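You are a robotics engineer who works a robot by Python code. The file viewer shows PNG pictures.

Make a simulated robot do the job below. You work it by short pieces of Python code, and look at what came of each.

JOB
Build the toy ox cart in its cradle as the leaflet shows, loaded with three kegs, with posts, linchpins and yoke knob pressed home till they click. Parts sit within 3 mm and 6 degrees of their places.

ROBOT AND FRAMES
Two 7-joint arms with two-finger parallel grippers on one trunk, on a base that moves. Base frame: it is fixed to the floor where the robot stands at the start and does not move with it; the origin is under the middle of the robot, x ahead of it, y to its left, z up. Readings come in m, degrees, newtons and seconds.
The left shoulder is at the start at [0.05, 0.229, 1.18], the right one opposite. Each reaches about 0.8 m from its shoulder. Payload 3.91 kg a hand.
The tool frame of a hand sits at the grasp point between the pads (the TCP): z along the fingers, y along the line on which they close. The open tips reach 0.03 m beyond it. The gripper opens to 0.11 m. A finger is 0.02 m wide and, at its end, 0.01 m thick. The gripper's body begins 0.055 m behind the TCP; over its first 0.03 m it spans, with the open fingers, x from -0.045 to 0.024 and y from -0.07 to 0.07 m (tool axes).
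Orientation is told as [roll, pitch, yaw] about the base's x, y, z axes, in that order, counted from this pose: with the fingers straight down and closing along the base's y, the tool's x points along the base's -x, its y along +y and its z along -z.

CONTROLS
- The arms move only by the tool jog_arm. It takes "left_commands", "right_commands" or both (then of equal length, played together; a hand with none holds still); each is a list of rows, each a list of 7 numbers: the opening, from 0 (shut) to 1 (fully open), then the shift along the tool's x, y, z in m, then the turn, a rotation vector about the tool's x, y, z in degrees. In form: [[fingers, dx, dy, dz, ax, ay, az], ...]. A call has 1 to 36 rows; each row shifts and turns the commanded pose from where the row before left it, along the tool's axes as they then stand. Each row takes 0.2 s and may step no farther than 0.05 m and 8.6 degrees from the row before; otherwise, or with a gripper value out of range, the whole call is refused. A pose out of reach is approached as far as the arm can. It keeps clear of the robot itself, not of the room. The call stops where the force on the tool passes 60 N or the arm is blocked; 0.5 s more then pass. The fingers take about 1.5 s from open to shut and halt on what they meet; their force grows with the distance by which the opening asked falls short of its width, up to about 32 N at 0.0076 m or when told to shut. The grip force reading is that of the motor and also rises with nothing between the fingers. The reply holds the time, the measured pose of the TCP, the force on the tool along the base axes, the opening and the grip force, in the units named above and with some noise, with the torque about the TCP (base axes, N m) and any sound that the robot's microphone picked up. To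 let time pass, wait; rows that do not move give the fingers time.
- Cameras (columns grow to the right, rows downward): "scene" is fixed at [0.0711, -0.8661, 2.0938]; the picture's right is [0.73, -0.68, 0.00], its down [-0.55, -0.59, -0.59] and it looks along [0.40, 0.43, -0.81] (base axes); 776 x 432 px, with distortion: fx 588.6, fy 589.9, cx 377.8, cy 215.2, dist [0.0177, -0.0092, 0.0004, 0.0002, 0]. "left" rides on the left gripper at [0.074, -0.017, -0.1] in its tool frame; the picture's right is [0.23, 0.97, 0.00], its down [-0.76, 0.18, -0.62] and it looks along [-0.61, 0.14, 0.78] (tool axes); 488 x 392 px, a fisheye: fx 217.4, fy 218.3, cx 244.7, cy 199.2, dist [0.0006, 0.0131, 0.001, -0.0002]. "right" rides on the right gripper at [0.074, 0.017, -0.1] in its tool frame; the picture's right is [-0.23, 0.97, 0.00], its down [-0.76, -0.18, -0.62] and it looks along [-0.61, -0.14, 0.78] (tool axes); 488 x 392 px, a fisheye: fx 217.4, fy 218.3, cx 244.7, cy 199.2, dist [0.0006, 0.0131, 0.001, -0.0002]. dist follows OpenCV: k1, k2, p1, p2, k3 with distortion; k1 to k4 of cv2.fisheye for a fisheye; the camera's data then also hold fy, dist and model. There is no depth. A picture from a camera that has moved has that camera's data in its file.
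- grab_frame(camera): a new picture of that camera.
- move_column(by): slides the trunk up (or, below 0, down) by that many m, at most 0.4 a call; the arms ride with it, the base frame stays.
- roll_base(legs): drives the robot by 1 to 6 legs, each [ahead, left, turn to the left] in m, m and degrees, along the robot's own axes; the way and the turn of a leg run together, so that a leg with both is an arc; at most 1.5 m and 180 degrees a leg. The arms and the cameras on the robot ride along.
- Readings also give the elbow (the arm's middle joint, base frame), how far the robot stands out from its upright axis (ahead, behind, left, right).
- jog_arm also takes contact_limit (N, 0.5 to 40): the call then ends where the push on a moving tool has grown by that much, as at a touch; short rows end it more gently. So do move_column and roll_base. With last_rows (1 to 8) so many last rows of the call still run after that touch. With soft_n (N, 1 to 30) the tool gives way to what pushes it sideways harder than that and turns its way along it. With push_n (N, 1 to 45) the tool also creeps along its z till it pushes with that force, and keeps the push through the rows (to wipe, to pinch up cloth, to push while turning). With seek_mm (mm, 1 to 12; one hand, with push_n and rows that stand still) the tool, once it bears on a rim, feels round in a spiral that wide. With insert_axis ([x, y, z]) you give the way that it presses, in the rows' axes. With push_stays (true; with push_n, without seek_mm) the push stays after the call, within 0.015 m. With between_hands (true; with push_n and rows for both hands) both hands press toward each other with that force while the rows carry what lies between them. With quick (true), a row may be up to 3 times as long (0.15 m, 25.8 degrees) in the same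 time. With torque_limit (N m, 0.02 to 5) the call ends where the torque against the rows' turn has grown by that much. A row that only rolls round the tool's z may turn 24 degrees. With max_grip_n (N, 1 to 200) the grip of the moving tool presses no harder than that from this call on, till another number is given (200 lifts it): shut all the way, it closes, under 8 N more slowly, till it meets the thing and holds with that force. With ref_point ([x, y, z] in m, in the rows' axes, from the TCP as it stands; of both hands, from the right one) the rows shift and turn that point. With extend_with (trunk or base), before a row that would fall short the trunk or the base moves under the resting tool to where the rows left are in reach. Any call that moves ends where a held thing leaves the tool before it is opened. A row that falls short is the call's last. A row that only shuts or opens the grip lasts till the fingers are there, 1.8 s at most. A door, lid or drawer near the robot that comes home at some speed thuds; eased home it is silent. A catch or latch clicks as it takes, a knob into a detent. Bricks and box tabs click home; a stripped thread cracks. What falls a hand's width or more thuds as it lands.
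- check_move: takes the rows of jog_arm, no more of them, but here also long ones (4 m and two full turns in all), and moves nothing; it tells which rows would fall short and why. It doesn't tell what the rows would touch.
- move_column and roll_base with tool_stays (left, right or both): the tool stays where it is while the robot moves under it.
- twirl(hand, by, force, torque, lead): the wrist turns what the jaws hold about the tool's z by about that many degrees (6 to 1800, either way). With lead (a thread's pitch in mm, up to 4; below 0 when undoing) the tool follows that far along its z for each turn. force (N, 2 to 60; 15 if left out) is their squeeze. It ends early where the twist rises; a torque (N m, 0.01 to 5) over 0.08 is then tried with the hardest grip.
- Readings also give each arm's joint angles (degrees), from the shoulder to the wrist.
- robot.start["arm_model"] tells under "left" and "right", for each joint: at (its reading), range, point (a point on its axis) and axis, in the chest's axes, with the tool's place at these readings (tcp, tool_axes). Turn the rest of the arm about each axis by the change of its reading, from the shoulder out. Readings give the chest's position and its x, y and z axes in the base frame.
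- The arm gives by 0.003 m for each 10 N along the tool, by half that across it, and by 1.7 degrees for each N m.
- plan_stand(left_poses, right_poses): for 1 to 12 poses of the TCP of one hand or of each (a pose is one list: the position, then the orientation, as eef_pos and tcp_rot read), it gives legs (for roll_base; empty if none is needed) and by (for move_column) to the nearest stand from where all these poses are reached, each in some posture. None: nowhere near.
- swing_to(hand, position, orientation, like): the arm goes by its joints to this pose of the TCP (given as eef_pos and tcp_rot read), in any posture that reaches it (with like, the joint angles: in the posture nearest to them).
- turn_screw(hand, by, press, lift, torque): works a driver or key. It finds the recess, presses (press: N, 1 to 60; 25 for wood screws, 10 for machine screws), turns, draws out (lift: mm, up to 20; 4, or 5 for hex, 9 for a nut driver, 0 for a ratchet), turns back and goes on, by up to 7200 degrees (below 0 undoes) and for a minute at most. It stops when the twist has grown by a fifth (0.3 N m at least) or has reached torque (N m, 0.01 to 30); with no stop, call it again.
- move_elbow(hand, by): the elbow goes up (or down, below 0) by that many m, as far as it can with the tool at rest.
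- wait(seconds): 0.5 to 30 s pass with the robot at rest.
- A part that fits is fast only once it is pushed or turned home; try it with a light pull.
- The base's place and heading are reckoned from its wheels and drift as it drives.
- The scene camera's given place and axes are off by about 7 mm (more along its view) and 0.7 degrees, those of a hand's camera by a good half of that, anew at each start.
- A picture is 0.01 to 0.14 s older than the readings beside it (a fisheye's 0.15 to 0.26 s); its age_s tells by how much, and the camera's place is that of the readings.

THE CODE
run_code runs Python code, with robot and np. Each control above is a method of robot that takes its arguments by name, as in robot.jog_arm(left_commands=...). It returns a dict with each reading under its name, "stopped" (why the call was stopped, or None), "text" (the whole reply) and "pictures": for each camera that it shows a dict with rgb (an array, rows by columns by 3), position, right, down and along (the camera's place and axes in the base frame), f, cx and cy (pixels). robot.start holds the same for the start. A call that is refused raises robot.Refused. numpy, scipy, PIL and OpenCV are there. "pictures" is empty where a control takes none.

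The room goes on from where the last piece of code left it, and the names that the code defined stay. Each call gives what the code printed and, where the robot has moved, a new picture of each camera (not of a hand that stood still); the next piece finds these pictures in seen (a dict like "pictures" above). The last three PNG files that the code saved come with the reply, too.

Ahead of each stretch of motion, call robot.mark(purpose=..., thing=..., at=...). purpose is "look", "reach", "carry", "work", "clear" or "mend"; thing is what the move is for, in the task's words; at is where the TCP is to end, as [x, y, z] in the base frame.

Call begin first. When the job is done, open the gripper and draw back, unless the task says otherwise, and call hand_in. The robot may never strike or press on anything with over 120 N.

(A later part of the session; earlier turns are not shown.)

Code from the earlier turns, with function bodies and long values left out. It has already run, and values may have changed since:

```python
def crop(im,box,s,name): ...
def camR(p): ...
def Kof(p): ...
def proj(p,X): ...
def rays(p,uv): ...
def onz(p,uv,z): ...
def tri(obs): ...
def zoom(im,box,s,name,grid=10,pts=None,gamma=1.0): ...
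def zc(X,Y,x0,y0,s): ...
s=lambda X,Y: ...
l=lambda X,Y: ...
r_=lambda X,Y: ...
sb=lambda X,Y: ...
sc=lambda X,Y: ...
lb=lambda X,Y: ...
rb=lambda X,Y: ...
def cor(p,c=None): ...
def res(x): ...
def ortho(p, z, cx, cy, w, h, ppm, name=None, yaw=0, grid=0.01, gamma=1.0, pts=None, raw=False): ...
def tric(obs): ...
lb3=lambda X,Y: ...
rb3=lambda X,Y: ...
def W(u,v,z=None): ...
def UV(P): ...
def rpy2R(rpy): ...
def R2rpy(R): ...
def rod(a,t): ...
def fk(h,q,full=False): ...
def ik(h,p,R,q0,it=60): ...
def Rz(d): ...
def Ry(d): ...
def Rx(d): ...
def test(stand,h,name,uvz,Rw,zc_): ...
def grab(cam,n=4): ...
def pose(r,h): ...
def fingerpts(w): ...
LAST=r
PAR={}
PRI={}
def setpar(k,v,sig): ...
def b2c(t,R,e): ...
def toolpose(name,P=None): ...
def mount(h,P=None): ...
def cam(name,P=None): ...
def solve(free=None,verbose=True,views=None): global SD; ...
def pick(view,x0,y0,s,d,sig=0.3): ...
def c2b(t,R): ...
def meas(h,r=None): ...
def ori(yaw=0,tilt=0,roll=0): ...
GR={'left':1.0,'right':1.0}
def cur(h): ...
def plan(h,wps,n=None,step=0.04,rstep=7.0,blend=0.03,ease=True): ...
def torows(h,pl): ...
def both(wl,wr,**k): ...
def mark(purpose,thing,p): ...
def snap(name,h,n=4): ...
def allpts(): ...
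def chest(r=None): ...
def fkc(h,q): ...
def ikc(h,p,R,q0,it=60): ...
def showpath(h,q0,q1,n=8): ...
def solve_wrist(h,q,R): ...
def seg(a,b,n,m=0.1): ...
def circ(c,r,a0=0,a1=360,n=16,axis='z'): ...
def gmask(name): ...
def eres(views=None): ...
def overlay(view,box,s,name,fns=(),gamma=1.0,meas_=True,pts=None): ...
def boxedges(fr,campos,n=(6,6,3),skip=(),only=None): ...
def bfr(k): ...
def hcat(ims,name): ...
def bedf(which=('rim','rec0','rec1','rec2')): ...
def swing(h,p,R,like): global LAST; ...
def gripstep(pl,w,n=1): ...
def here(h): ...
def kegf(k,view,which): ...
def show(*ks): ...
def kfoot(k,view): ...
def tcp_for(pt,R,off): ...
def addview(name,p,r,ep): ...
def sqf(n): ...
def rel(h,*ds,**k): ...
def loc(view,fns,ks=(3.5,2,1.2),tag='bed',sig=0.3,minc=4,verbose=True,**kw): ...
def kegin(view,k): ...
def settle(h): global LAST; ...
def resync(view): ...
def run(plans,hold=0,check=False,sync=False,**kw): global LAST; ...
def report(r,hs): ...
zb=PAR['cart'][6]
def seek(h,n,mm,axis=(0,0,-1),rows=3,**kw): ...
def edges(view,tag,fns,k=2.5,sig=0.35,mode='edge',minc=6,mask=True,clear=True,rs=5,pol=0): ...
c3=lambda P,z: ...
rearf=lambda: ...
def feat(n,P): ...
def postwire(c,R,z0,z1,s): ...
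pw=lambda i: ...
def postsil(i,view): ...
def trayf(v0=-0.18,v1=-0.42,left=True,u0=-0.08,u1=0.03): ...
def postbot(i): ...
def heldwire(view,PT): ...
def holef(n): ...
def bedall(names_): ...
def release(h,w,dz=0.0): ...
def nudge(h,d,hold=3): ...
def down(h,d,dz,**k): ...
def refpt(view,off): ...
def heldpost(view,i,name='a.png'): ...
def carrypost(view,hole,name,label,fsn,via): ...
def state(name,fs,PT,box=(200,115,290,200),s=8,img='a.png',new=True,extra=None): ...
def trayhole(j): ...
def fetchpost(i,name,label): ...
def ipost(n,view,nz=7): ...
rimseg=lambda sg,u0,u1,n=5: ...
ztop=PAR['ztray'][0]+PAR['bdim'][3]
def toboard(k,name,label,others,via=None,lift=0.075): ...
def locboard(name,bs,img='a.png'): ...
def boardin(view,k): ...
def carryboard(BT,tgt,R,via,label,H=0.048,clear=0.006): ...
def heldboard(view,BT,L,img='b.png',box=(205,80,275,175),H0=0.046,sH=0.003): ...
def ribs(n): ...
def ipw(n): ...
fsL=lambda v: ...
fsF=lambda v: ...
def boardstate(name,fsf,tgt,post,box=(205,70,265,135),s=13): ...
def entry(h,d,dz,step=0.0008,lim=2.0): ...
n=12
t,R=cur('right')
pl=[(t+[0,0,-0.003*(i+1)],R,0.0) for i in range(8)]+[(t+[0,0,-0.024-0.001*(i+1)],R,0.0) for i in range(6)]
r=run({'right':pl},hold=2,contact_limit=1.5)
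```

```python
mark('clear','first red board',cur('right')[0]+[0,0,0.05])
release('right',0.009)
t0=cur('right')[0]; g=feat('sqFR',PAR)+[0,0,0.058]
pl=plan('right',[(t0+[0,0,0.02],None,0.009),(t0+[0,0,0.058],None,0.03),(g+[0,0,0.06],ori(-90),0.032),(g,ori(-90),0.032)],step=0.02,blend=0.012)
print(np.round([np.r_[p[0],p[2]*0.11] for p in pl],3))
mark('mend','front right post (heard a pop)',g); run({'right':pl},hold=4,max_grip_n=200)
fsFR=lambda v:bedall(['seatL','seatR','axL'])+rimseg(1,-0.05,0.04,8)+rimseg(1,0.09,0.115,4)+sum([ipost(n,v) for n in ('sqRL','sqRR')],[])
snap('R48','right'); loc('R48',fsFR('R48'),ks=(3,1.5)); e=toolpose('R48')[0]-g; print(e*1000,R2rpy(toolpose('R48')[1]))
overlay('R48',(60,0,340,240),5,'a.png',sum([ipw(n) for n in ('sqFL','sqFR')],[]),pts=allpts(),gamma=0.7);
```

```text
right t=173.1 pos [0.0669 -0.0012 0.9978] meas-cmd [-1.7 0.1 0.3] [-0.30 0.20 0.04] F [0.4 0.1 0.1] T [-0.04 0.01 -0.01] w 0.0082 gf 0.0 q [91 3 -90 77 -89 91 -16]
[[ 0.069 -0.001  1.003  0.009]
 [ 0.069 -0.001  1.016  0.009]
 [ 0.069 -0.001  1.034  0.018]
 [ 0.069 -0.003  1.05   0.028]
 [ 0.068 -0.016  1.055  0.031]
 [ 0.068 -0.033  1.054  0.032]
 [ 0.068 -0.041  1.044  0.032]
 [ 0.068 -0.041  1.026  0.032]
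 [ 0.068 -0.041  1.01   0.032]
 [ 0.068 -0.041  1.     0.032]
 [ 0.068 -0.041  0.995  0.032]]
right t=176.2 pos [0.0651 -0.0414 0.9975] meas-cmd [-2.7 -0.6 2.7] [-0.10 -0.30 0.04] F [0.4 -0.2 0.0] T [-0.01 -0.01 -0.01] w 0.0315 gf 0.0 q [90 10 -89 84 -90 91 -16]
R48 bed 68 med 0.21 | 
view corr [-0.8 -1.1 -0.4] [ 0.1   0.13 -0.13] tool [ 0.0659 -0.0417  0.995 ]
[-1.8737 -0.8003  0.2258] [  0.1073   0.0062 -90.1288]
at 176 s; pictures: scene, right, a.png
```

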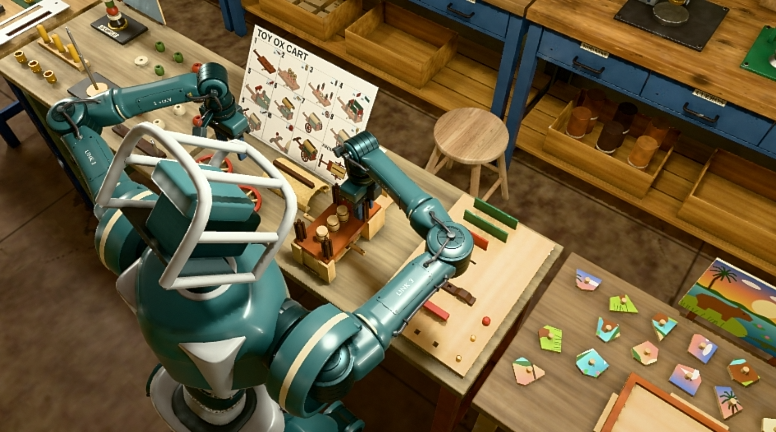

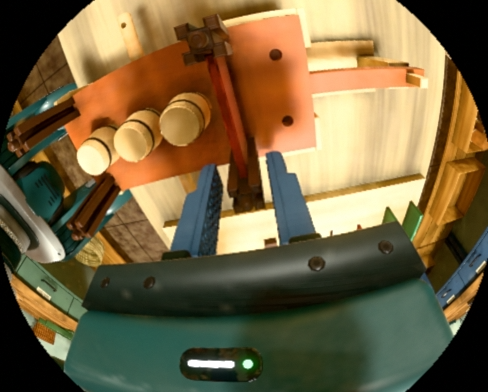

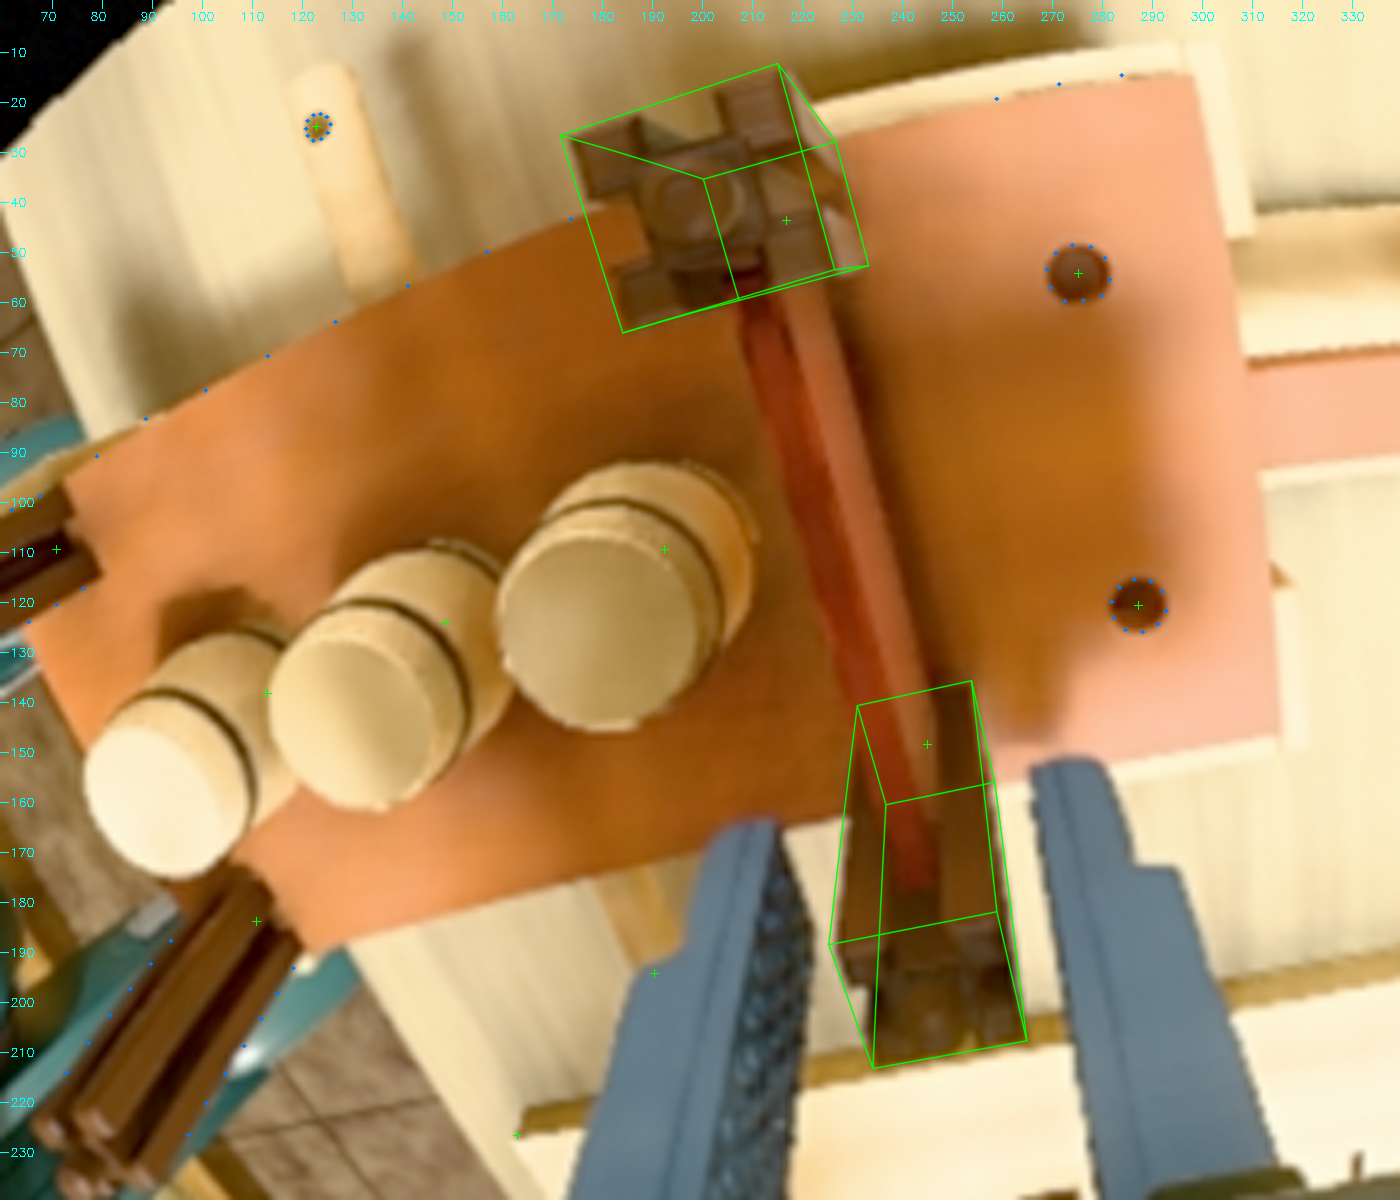

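```python
resync('R48'); t,R=cur('right'); t=t+[0.0018,0.0005,0]
run({'right':[(t,R,GR['right'])]*3+[(t,R,0.0)]},hold=2,max_grip_n=200)
snap('R49','right'); loc('R49',fsFR('R49'),ks=(3,1.5)); resync('R49')
run({'right':rel('right',[0,0,0.0025],step=0.001)},hold=4)
snap('R50','right'); PRI['view_R50'][1][:]=np.r_[[0.003]*3,[0.02]*3]; loc('R50',fsFR('R50'),ks=(3,1.5))
print('hand relative to bed before/after',toolpose('R49')[0],toolpose('R50')[0])
```

```text
right t=177.9 pos [0.0673 -0.0409 0.9957] meas-cmd [-0.4 0.3 0.7] [-0.10 0.10 -0.06] F [0.4 -0.1 0.1] T [-0.01 -0.01 0.00] w 0.0174 gf 32.1 q [90 10 -89 84 -90 91 -16]
   ['heard: snap']
R49 bed 68 med 0.25 | 
view corr [-0.2 -0.6  0.3] [ 0.13  0.15 -0.1 ] tool [ 0.0682 -0.0406  0.9951]
right t=179.6 pos [0.0678 -0.0409 0.9983] meas-cmd [-0.4 -0.3 0.7] [-0.10 0.10 -0.06] F [-0.2 -0.1 -0.1] T [0.04 -0.01 -0.02] w 0.0174 gf 32.1 q [90 10 -89 84 -90 91 -16]
   ['heard: pop']
R50 bed 69 med 0.24 | 
view corr [ 0.2 -0.4 -1.3] [ 0.27  0.74 -0.21] tool [ 0.0685 -0.0407  0.9966]
hand relative to bed before/after [ 0.0682 -0.0406  0.9951] [ 0.0685 -0.0407  0.9966]
at 180 s; pictures: scene, right
```

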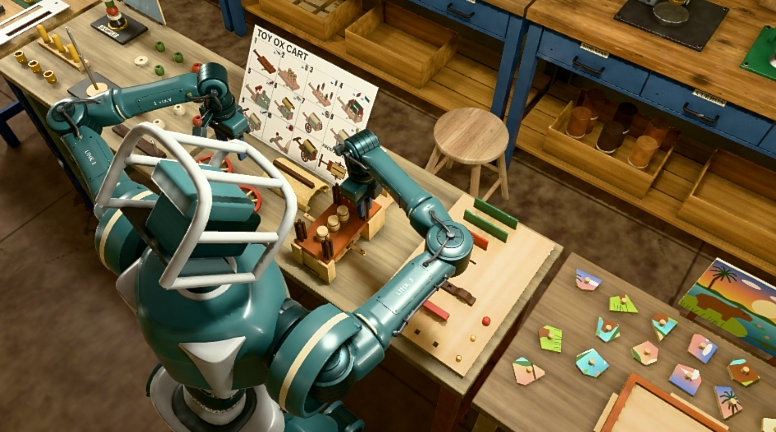

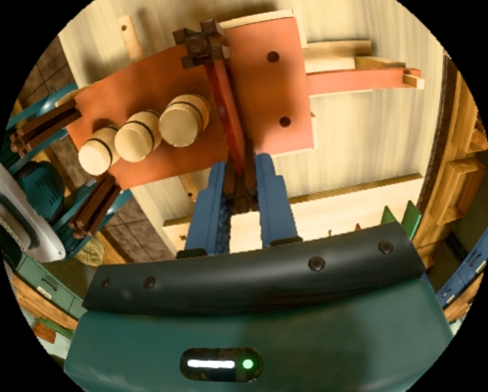

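```python
t,R=toolpose('R49'); PR=R.T@(feat('sqFR',PAR)-t)
run({'right':down('right',(0,0),0.0055,step=0.001,first=0.001)},hold=2,contact_limit=7)
if LAST['stopped']: settle('right')
snap('R51','right'); loc('R51',fsFR('R51'),ks=(3,1.5)); print((refpt('R51',PR)-feat('sqFR',PAR))*1000)
```

```text
right t=181.4 pos [0.0675 -0.0408 0.9952] meas-cmd [-0.7 -0.2 3.1] [-0.10 0.10 0.04] F [-1.4 0.3 5.7] T [-0.01 0.13 0.03] w 0.0174 gf 32.5 q [90 10 -89 83 -90 91 -16]
   ['heard: snap']
R51 bed 70 med 0.24 | 
view corr [ 0.   0.  -0.2] [ 0.12  0.16 -0.17] tool [ 0.0683 -0.0406  0.995 ]
[ 0.0097  0.0344 -0.104 ]
at 181 s; pictures: scene
```

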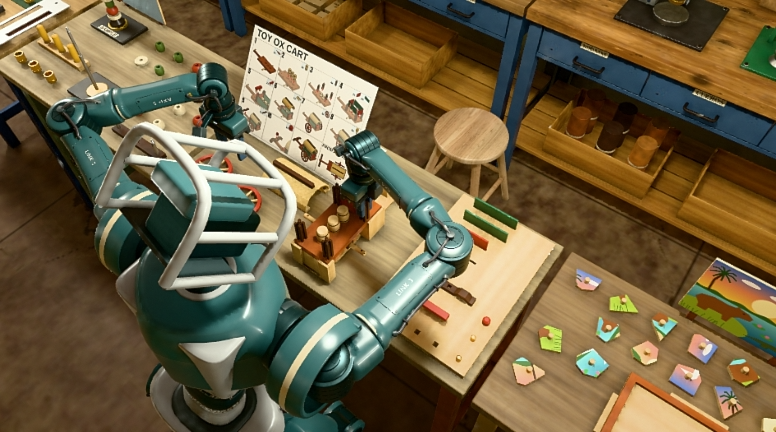

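```python
mark('clear','front right post',cur('right')[0]+[0,0,0.06])
release('right',0.032)
resync('R51'); t0=cur('right')[0]; g=feat('sqFL',PAR)+[0,0,0.0705+0.027+0.005]
pl=plan('right',[(t0+[0,0,0.045],None,0.032),(t0+[0,0,0.06],None,0.028),(g+[0,0,0.016],ori(-90),0.0),(g,ori(-90),0.0)],step=0.02,blend=0.01)
print(np.round([np.r_[p[0],p[2]*0.11] for p in pl],3))
mark('mend','front left post (heard a pop)',g-[0,0,0.005]); run({'right':pl},hold=2,max_grip_n=10)
t,R=cur('right')
r=run({'right':[(t+[0,0,-0.001*(i+1)],R,0.0) for i in range(12)]},hold=2,contact_limit=4)
zoom(grab('right'),(170,70,320,200),6,'a.png',gamma=0.7);
```

```text
right t=182.4 pos [0.0674 -0.0408 0.9951] meas-cmd [-0.8 -0.2 3.0] [-0.10 0.10 -0.06] F [-0.2 0.4 -0.1] T [0.01 -0.02 -0.02] w 0.0326 gf 0.1 q [90 10 -89 83 -90 91 -16]
[[ 0.068 -0.041  1.001  0.032]
 [ 0.068 -0.041  1.013  0.032]
 [ 0.068 -0.041  1.031  0.032]
 [ 0.068 -0.041  1.049  0.03 ]
 [ 0.068 -0.028  1.055  0.024]
 [ 0.068 -0.01   1.055  0.018]
 [ 0.068  0.008  1.055  0.011]
 [ 0.068  0.026  1.055  0.005]
 [ 0.068  0.039  1.053  0.   ]
 [ 0.068  0.041  1.044  0.   ]
 [ 0.068  0.041  1.039  0.   ]]
right t=185.1 pos [0.0675 0.0419 1.0390] meas-cmd [-0.2 1.0 -0.3] [-0.10 0.20 -0.06] F [-0.3 -0.1 -0.3] T [0.01 -0.04 0.00] w 0.0 gf 0.7 q [94 -6 -87 66 -87 94 -17]
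right t=186.4 pos [0.0685 0.0423 1.0372] meas-cmd [0.7 1.5 9.9] [-0.10 0.20 -0.06] F [0.1 1.1 0.8] T [-0.03 -0.01 0.03] w 0.0 gf 0.5 q [94 -6 -87 66 -87 94 -17]
   ['heard: snap', "stopped in row 4 (right hand): the force on the tool changed by as much as was asked; the commanded pose now lies on the row's line, as far along as the tool got"]
at 186 s; pictures: scene, right, a.png
```

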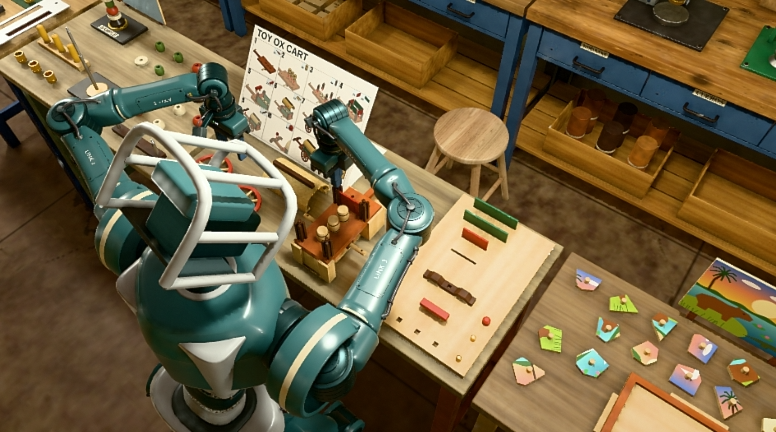

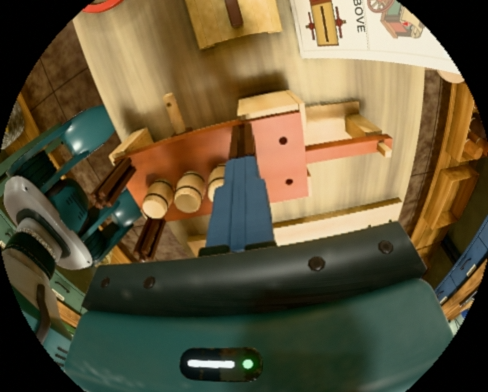

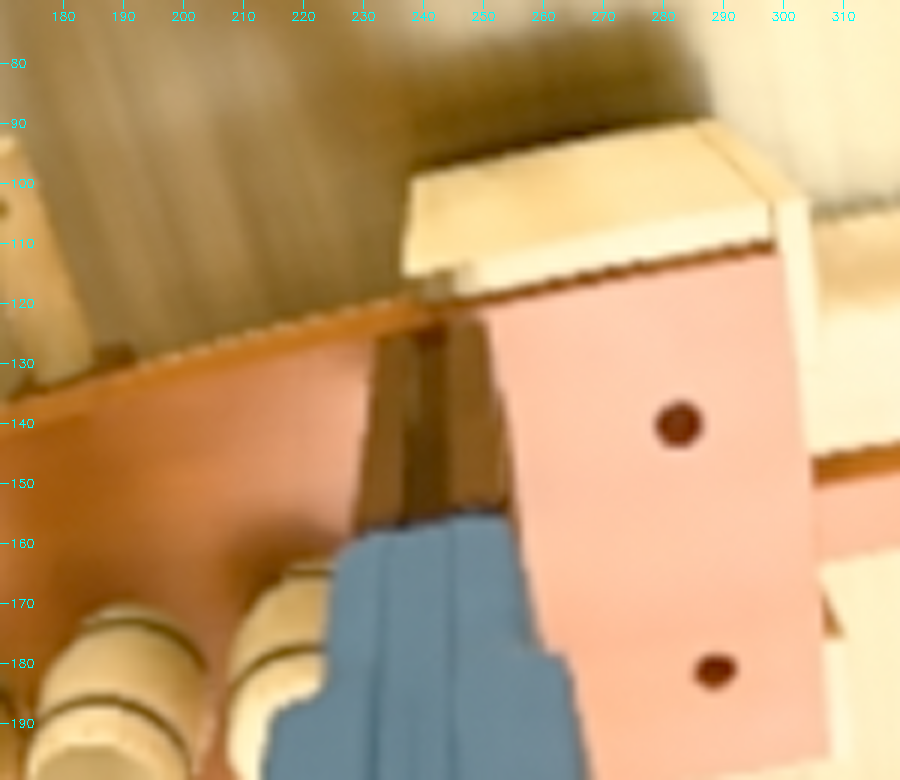

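```python
def toboard(k,name,label,others,via,lift=0.03,grip=0.013):
    t0=cur('right')[0]; g=np.r_[PAR['bd_'+k][:2],ztop-grip+0.027]
    w=[(t0+[0,0,lift],)] if lift else []
    pl=plan('right',w+[(via,ori(-90),0.024),(g+[0,0,0.06],ori(-90),0.024),(g,ori(-90),0.024)],blend=0.025)
    c=run({'right':pl},check=True); assert 'every row' in c['text']
    mark('reach',label,g); run({'right':pl},hold=3,max_grip_n=200)
    snap(name,'right'); locboard(name,[k]+others)
    e=toolpose(name)[0]-g; print('error mm',np.round(e*1000,1),'rpy',R2rpy(toolpose(name)[1]))
    return e
e=toboard('r2','R52','second red board',['g1','g2'],(0.14,-0.14,1.07),lift=0.045)
```

```text
15 rows: every row is in reach
right t=190.1 pos [0.2127 -0.2792 0.9169] meas-cmd [-1.3 -4.0 0.0] [-0.10 0.20 0.04] F [0.6 -0.2 -0.3] T [-0.04 0.03 -0.03] w 0.0242 gf 0.0 q [82 26 -90 54 -94 84 -61]
R52 boards 78 med 0.40 | 
view_R52 [-0.0011 -0.0014  0.0005 -0.0011 -0.0043  0.0045] sd [0.1 0.1 0.2 1.6 1.4 1. ]
error mm [-1.5 -5.   0.3] rpy [  0.0603  -0.172  -89.7253]
at 190 s; pictures: scene, right, a.png
```

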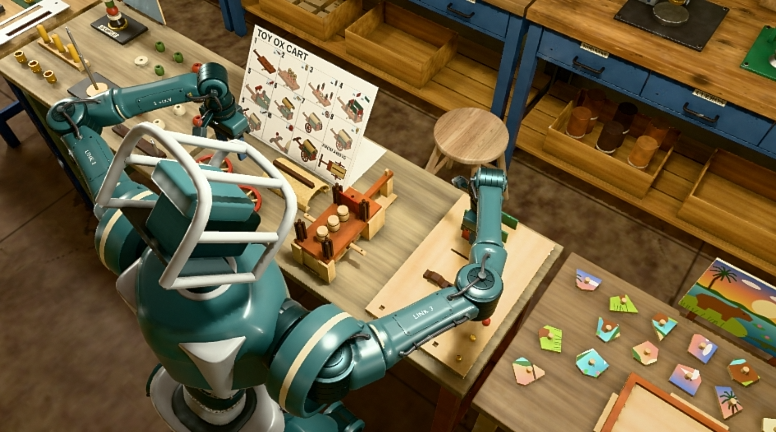

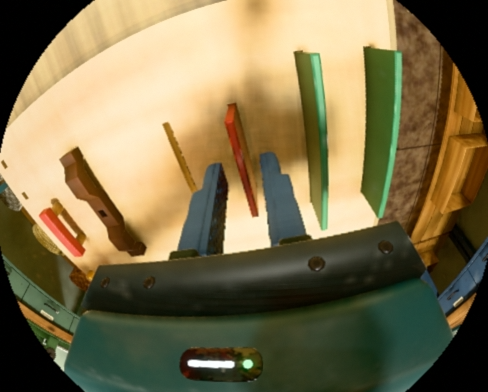

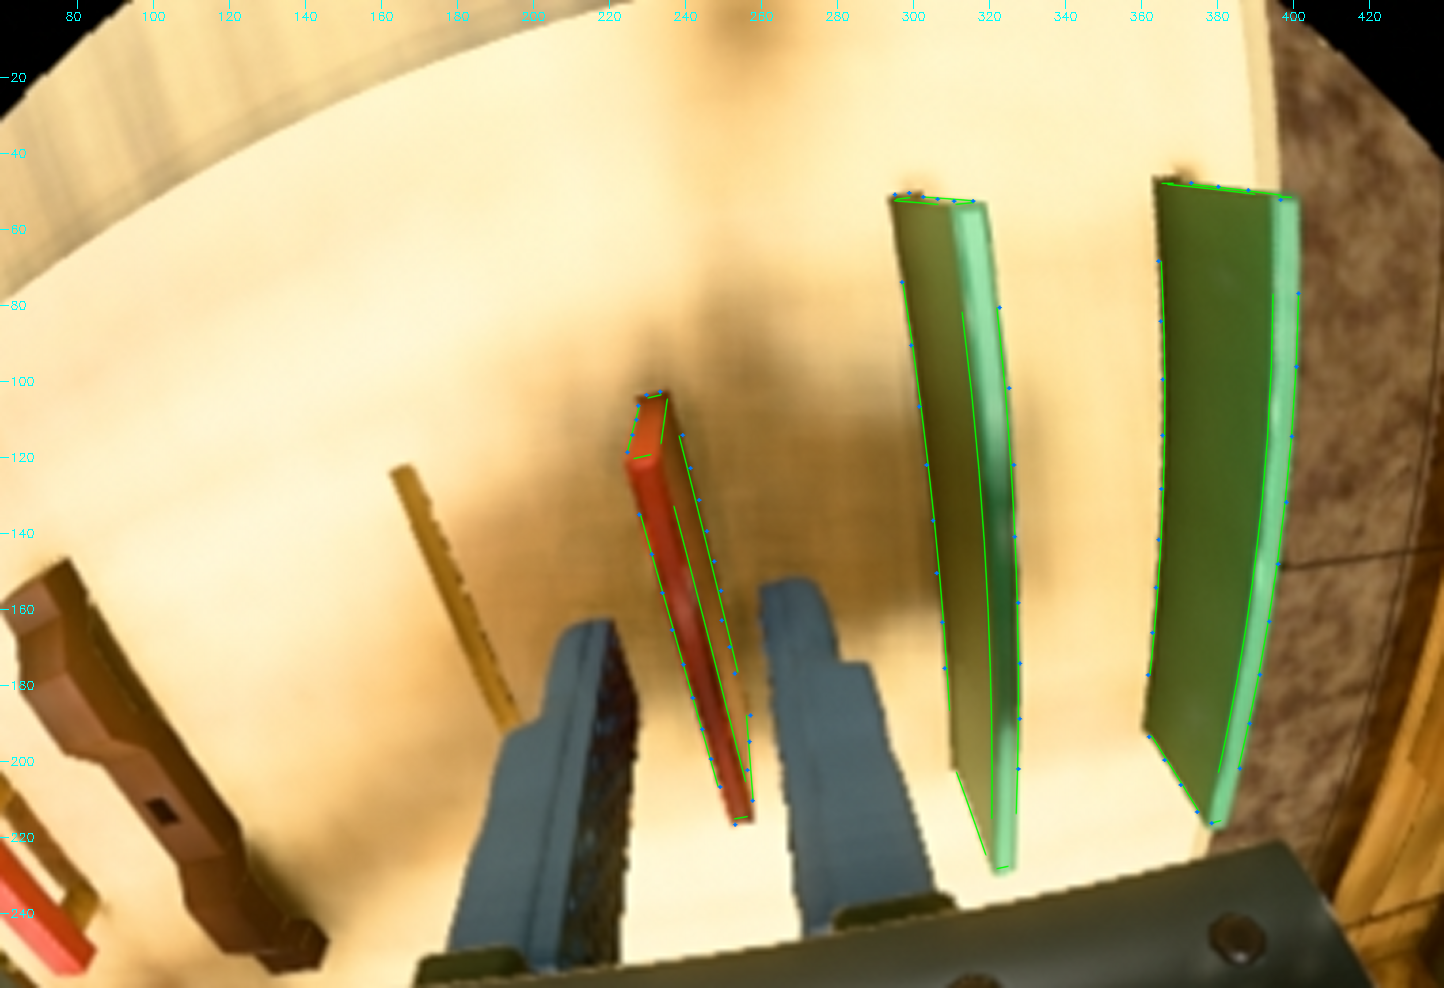

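```python
resync('R52'); t,R=cur('right'); t=t-e*[0.9,0.9,0]
run({'right':[(t,R,GR['right'])]*2+[(t,R,0.0)]},hold=2,max_grip_n=20)
snap('R53','right'); locboard('R53',['g1','g2'],img=None)
solve(free=['view_R37','view_R38','view_R52','view_R53','bdim','bd_r1','bd_r2','bd_g1','bd_g2'],views=['R37','R38','R52','R53','R2','R4','R5','R10','R15','S0'],verbose=False)
show('bdim','bd_r2','bd_g1','bd_g2'); ztop=PAR['ztray'][0]+PAR['bdim'][3]
BT=boardin('R53','r2'); resync('R53'); HB=0.0497
def carryboard(BT,tgt,R,via,label,clear=0.005):
    t0=cur('right')[0]; tp=tcp_for([tgt[0],tgt[1],zb+0.063+clear+HB],R,BT*[1,0,1])
    pl=plan('right',[(t0+[0,0,0.11],),via,(tp+[0,0,0.028],R),(tp,R)],blend=0.03)
    c=run({'right':pl},check=True); assert 'every row' in c['text']
    mark('carry',label,tp); run({'right':pl},hold=4)
carryboard(BT,(-0.0678,0),ori(-90),((0.06,-0.16,1.095),),'second red board')
snap('R54','right')
overlay('R54',(130,30,440,230),4.6,'a.png',sum([ipost(n,'R54') for n in ('sqFL','sqFR','sqRL','sqRR')],[]),pts=allpts(),gamma=0.8);
```

```text
right t=192.4 pos [0.2149 -0.2747 0.9168] meas-cmd [1.0 1.1 -0.4] [-0.10 0.20 0.04] F [-0.1 0.1 -0.1] T [0.01 -0.00 0.00] w 0.0041 gf 19.4 q [82 25 -90 53 -94 84 -61]
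R53 boards 55 med 0.41 | 
view_R53 [-0.0015 -0.0012 -0.001  -0.0009 -0.0046  0.0018] sd [0.1 0.1 0.3 1.6 1.5 1.1]
bdim [0.0698 0.1228 0.0051 0.036 ] sd [0.1 0.2 0.1 0.1]
bd_r2 [ 0.2139 -0.2753 -0.0009] sd [0.1 0.1 1.7]
bd_g1 [ 0.2634 -0.2752  0.0042] sd [0.1 0.1 1.2]
bd_g2 [ 0.3132 -0.2755  0.0041] sd [0.2 0.1 1.8]
board top centre in tool [ 0.0006 -0.0002  0.0122]
16 rows: every row is in reach
right t=196.5 pos [-0.0671 0.0027 1.0684] meas-cmd [0.7 3.2 1.7] [0.00 0.00 -0.06] F [0.2 -2.7 6.6] T [0.04 -0.01 0.00] w 0.0041 gf 19.8 q [98 5 -84 103 -80 95 10]
at 197 s; pictures: scene, right, a.png
```

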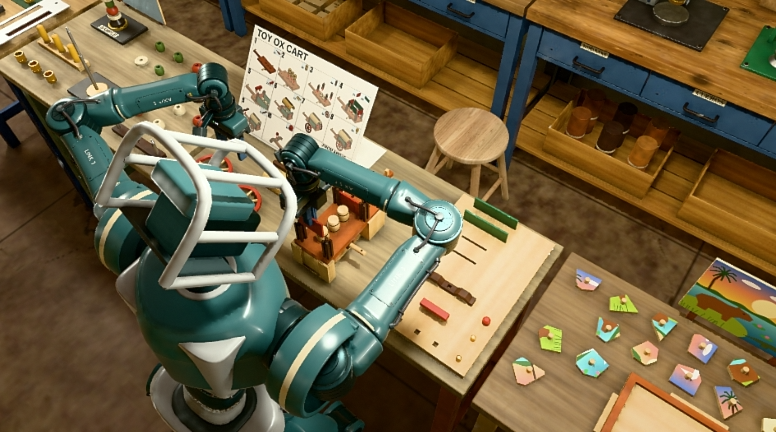

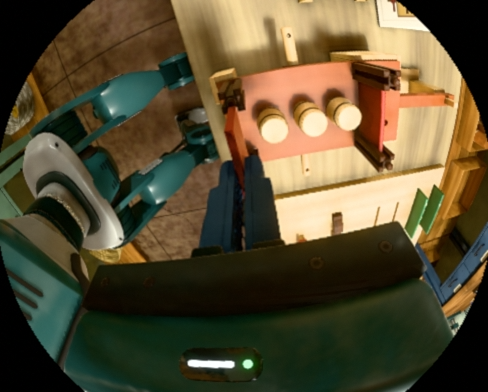

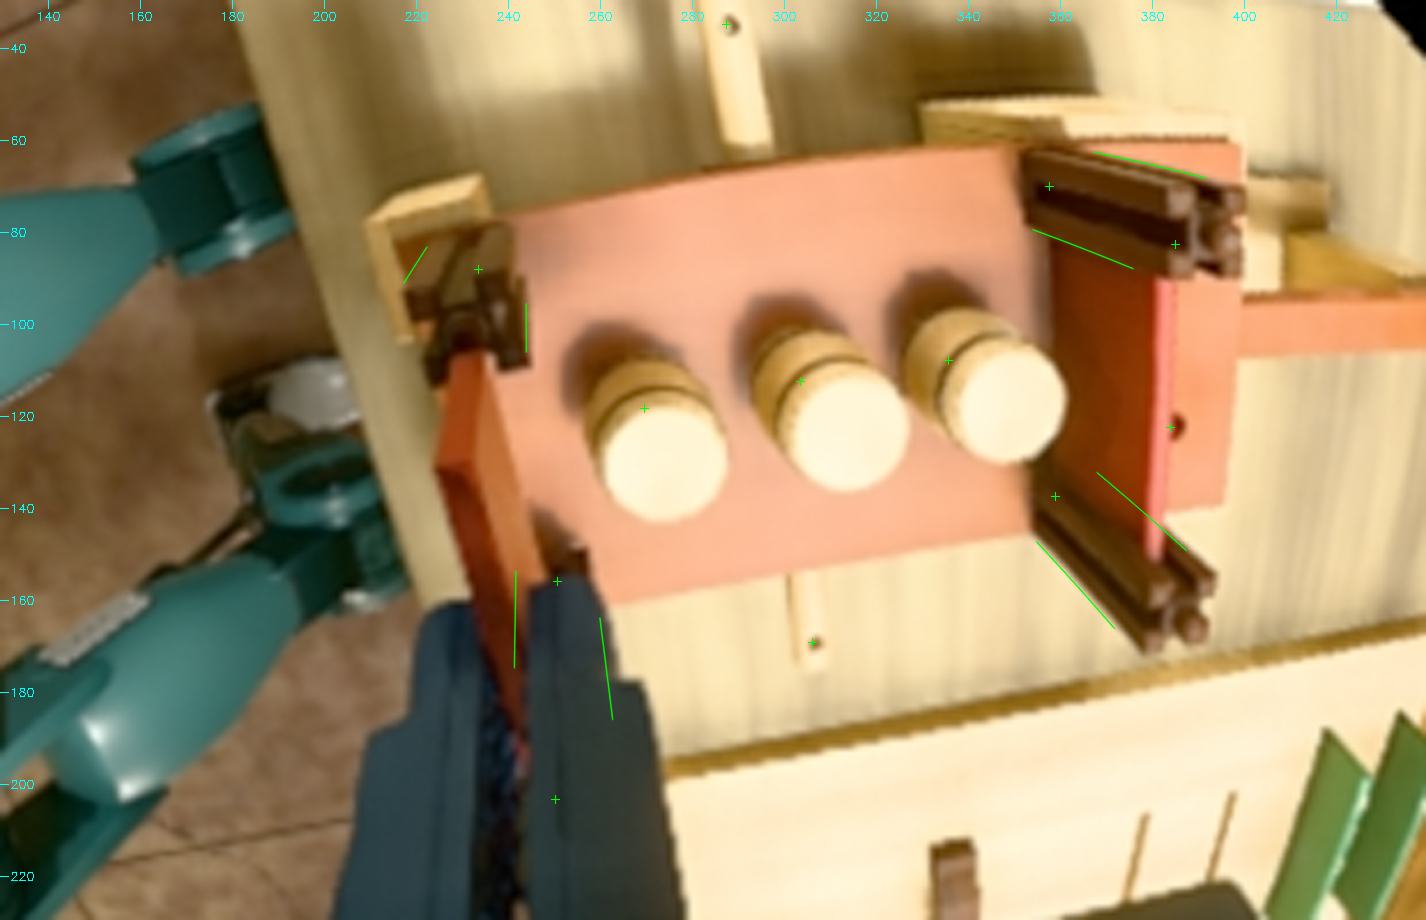

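```python
fsB=lambda v:bedall(['axL','axR'])+rimseg(1,-0.05,0.04,8)+rimseg(-1,-0.04,0.05,8)+sum([ipost(n,v) for n in ('sqFL','sqFR','sqRL')],[])
BB=np.array([BT[0],0,BT[2]+HB])
loc('R54',fsB('R54'),ks=(2.5,1.5)); e=refpt('R54',BB)-[-0.0678,0,zb]; print(e*1000)
t,R=cur('right')
run({'right':[(t+[0,0,0.005],R,0.0),(t+[0,-0.0032,0.005],R,0.0),(t+[0,-0.0032,0.002],R,0.0),(t+[0,-0.0032,0.0],R,0.0)]},hold=4,max_grip_n=1)
e=boardstate('R55',fsB,(-0.0678,0),'sqRL',box=(205,70,275,175),s=10)
def boardwire(view,BB,L,H=HB):
    t,R=toolpose(view); c=lambda a,b,d:t+R@(BB+[a*L/2,b*0.0025,-d*H])
    return [np.array([c(1,-1,0),c(1,1,0),c(1,1,1),c(1,-1,1),c(1,-1,0)]),seg(c(1,1,0),c(0,1,0),6,0),seg(c(1,-1,1),c(0,-1,1),6,0)]
hcat([overlay(v,(205,80,270,175),10,None,boardwire(v,BB,0.0698),meas_=False,gamma=0.7) for v in ('R53','R55')],'b.png')
```

```text
R54 bed 70 med 0.33 | 
view corr [-0.6 -0.3 -0.7] [ 0.13  0.02 -0.  ] tool [-0.0672  0.0026  1.067 ]
[ 0.6211  3.3723 68.3055]
right t=198.2 pos [-0.0677 -0.0006 1.0678] meas-cmd [0.1 3.2 1.1] [0.00 0.00 -0.06] F [0.2 -0.2 -0.1] T [0.00 0.01 0.03] w 0.0046 gf 3.8 q [98 6 -84 104 -80 95 10]
   ['heard: pop']
R55 bed 72 med 0.27 | 
view corr [ 0.1 -0.2 -0.4] [0.12 0.04 0.03] tool [-0.0668 -0.0004  1.0665]
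board bottom error mm [ 0.9534  0.3973 67.8205] rpy [ -0.0376   0.1796 -90.0157]
at 198 s; pictures: scene, a.png, b.png
```

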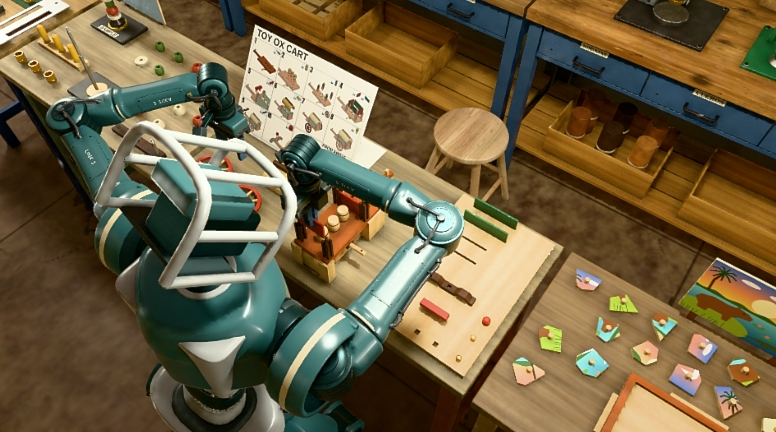

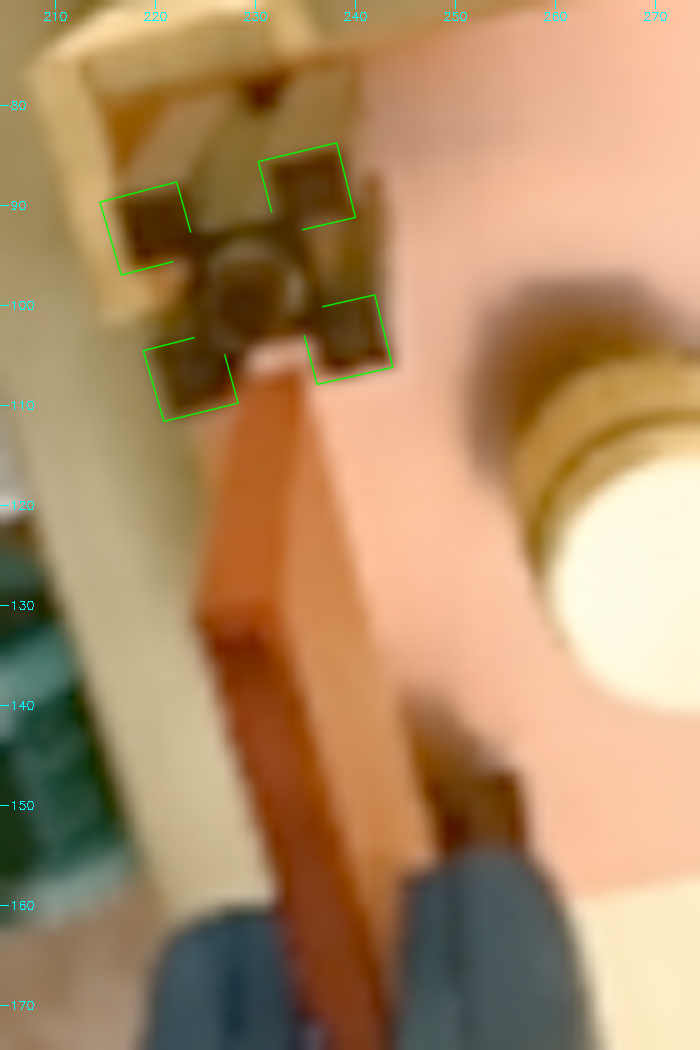

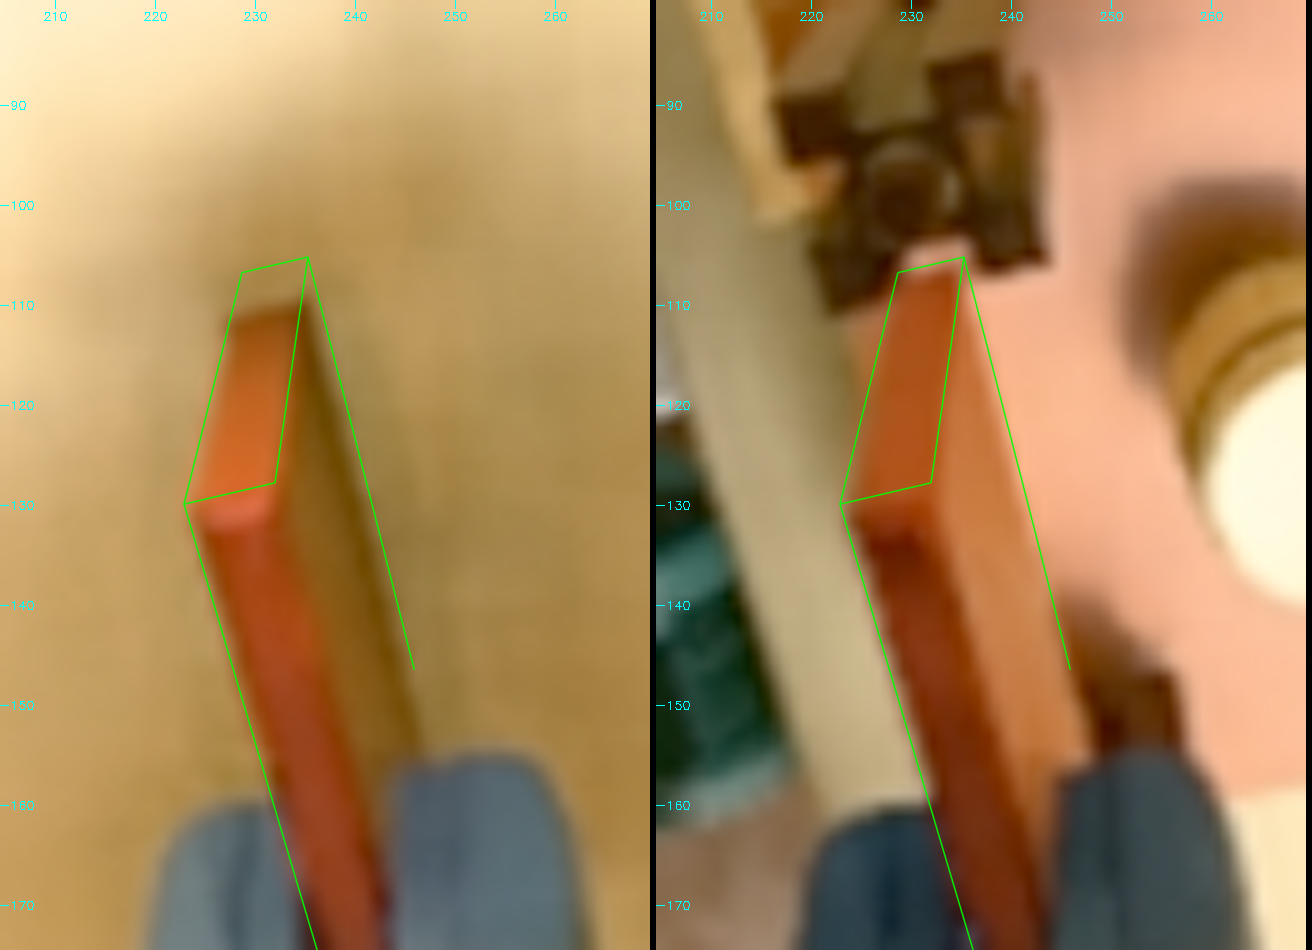

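```python
BB=BB+[-0.0003,0,-0.001]
entry('right',(-0.0006,0.0),0.011,step=0.001,lim=1.5)
e=boardstate('R56',fsB,(-0.0678,0),'sqRL',box=(205,70,275,175),s=10)
```

```text
right t=201.4 pos [-0.0671 -0.0003 1.0566] meas-cmd [0.3 0.1 1.1] [0.10 -0.00 -0.16] F [0.3 0.4 0.1] T [0.03 -0.05 -0.03] w 0.0046 gf 3.0 q [97 6 -85 104 -82 94 10]
R56 bed 69 med 0.27 | 
view corr [-0.1 -0.1 -0.4] [0.11 0.03 0.06] tool [-0.0666  0.0007  1.0554]
board bottom error mm [ 1.0661  1.1887 57.6528] rpy [ -0.0867   0.2367 -90.0661]
at 201 s; pictures: scene, right, a.png
```

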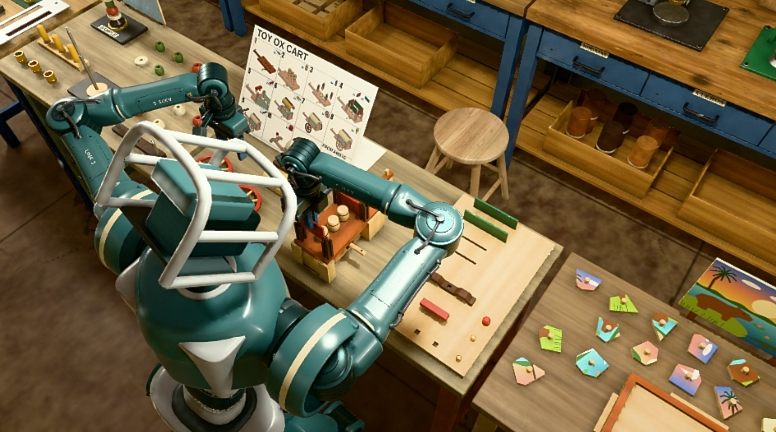

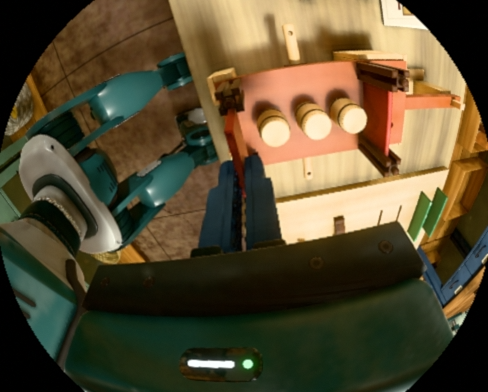

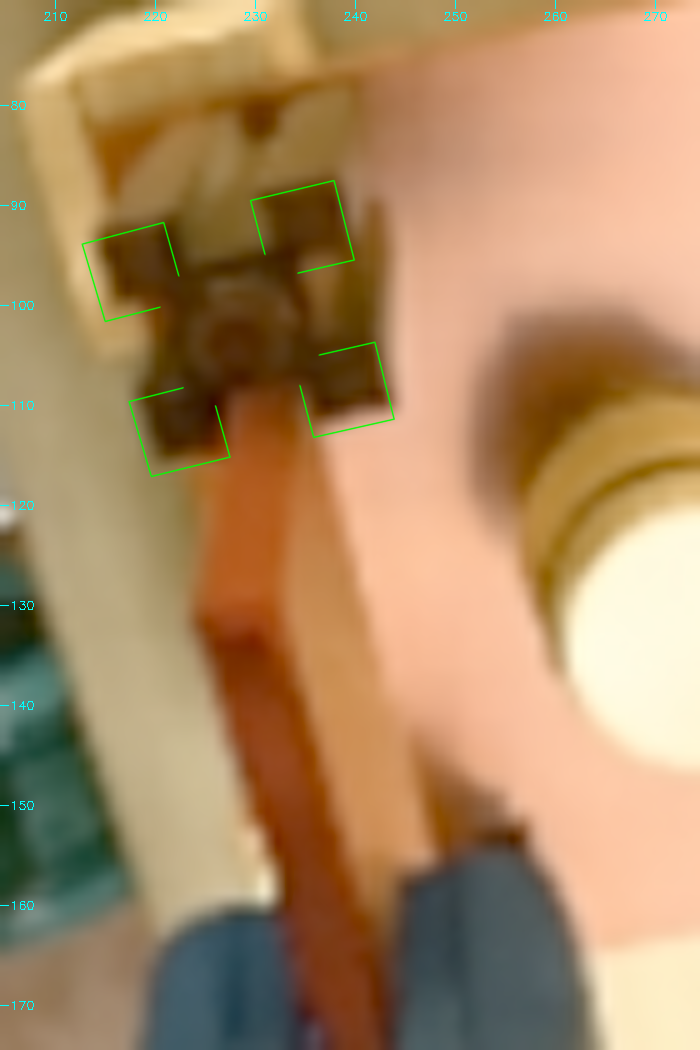

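```python
def slide(d,dz,step=0.003,last=0.0,lim=1.5):
    t,R=cur('right'); assert np.abs(d).max()<0.003
    n=int(np.ceil(dz/step)); pl=[(t+[d[0],d[1],-dz*(i+1)/n],R,GR['right']) for i in range(n)]
    pl+=[(t+[d[0],d[1],-dz-0.001*(i+1)],R,GR['right']) for i in range(int(round(last*1000)))]
    r=run({'right':pl},hold=3,contact_limit=lim)
    if r['stopped']: settle('right')
slide((-0.0005,-0.0009),0.028)
e=boardstate('R57',fsB,(-0.0678,0),'sqRL',box=(195,70,285,185),s=8)
```

```text
right t=204.2 pos [-0.0681 -0.0008 1.0282] meas-cmd [-0.9 -0.6 0.8] [-0.00 -0.10 -0.06] F [0.0 0.1 -0.1] T [0.01 0.01 -0.01] w 0.0046 gf 3.1 q [94 6 -88 105 -85 92 10]
   ['heard: pop']
R57 bed 74 med 0.35 | 
view corr [ 0.3  0.2 -0.7] [ 0.06  0.08 -0.04] tool [-0.0667  0.0005  1.0271]
board bottom error mm [ 1.0842  0.8092 29.3699] rpy [ -0.0319   0.0752 -90.0973]
at 204 s; pictures: scene, right, a.png
```

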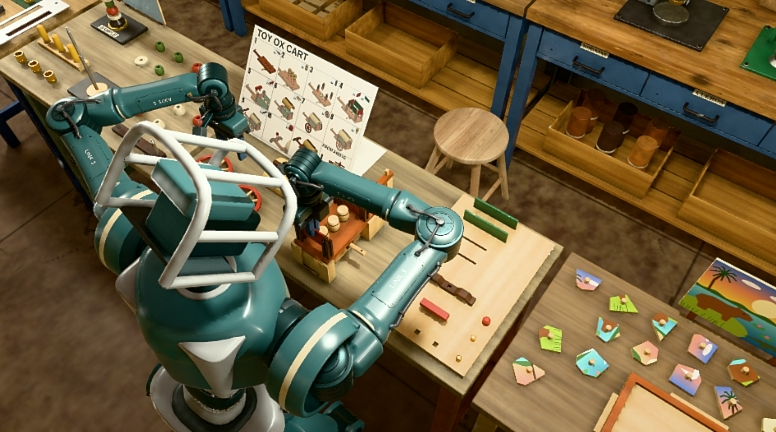

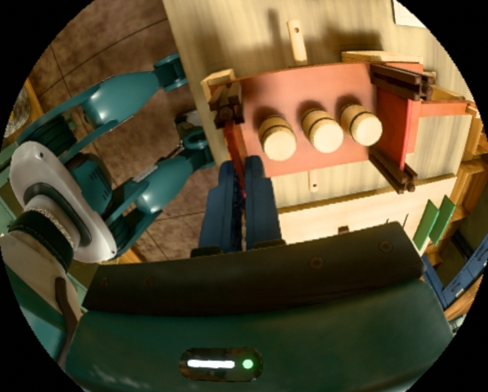

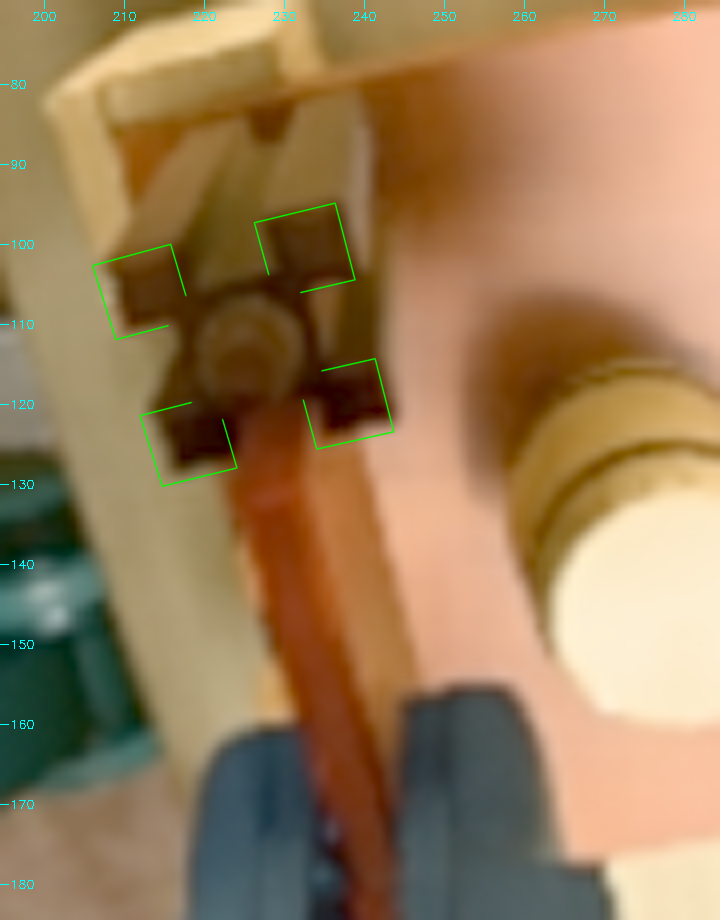

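```python
slide((-0.0003,-0.0002),0.025,last=0.008)
e=boardstate('R58',fsB,(-0.0678,0),'sqRL',box=(185,70,295,195),s=8)
```

```text
right t=207.5 pos [-0.0690 -0.0007 1.0004] meas-cmd [-2.1 -0.9 6.3] [0.10 -0.10 -0.06] F [0.2 0.1 0.1] T [0.03 -0.04 -0.03] w 0.0047 gf 3.3 q [92 6 -90 106 -88 89 11]
   ["stopped in row 14 (right hand): the force on the tool changed by as much as was asked; the commanded pose now lies on the row's line, as far along as the tool got"]
right t=208.0 pos [-0.0690 -0.0007 1.0005] meas-cmd [0.0 0.0 0.1] [0.10 -0.10 -0.06] F [0.1 0.0 -0.5] T [0.02 0.01 0.00] w 0.0047 gf 3.1 q [92 6 -90 106 -88 89 11]
R58 bed 68 med 0.37 | 
view corr [ 0.4 -0.  -0.6] [ 0.04  0.09 -0.15] tool [-0.0674 -0.0005  0.9988]
board bottom error mm [ 0.3712 -0.0422  1.0855] rpy [ -0.0316   0.1409 -90.2164]
at 208 s; pictures: scene, right, a.png
```

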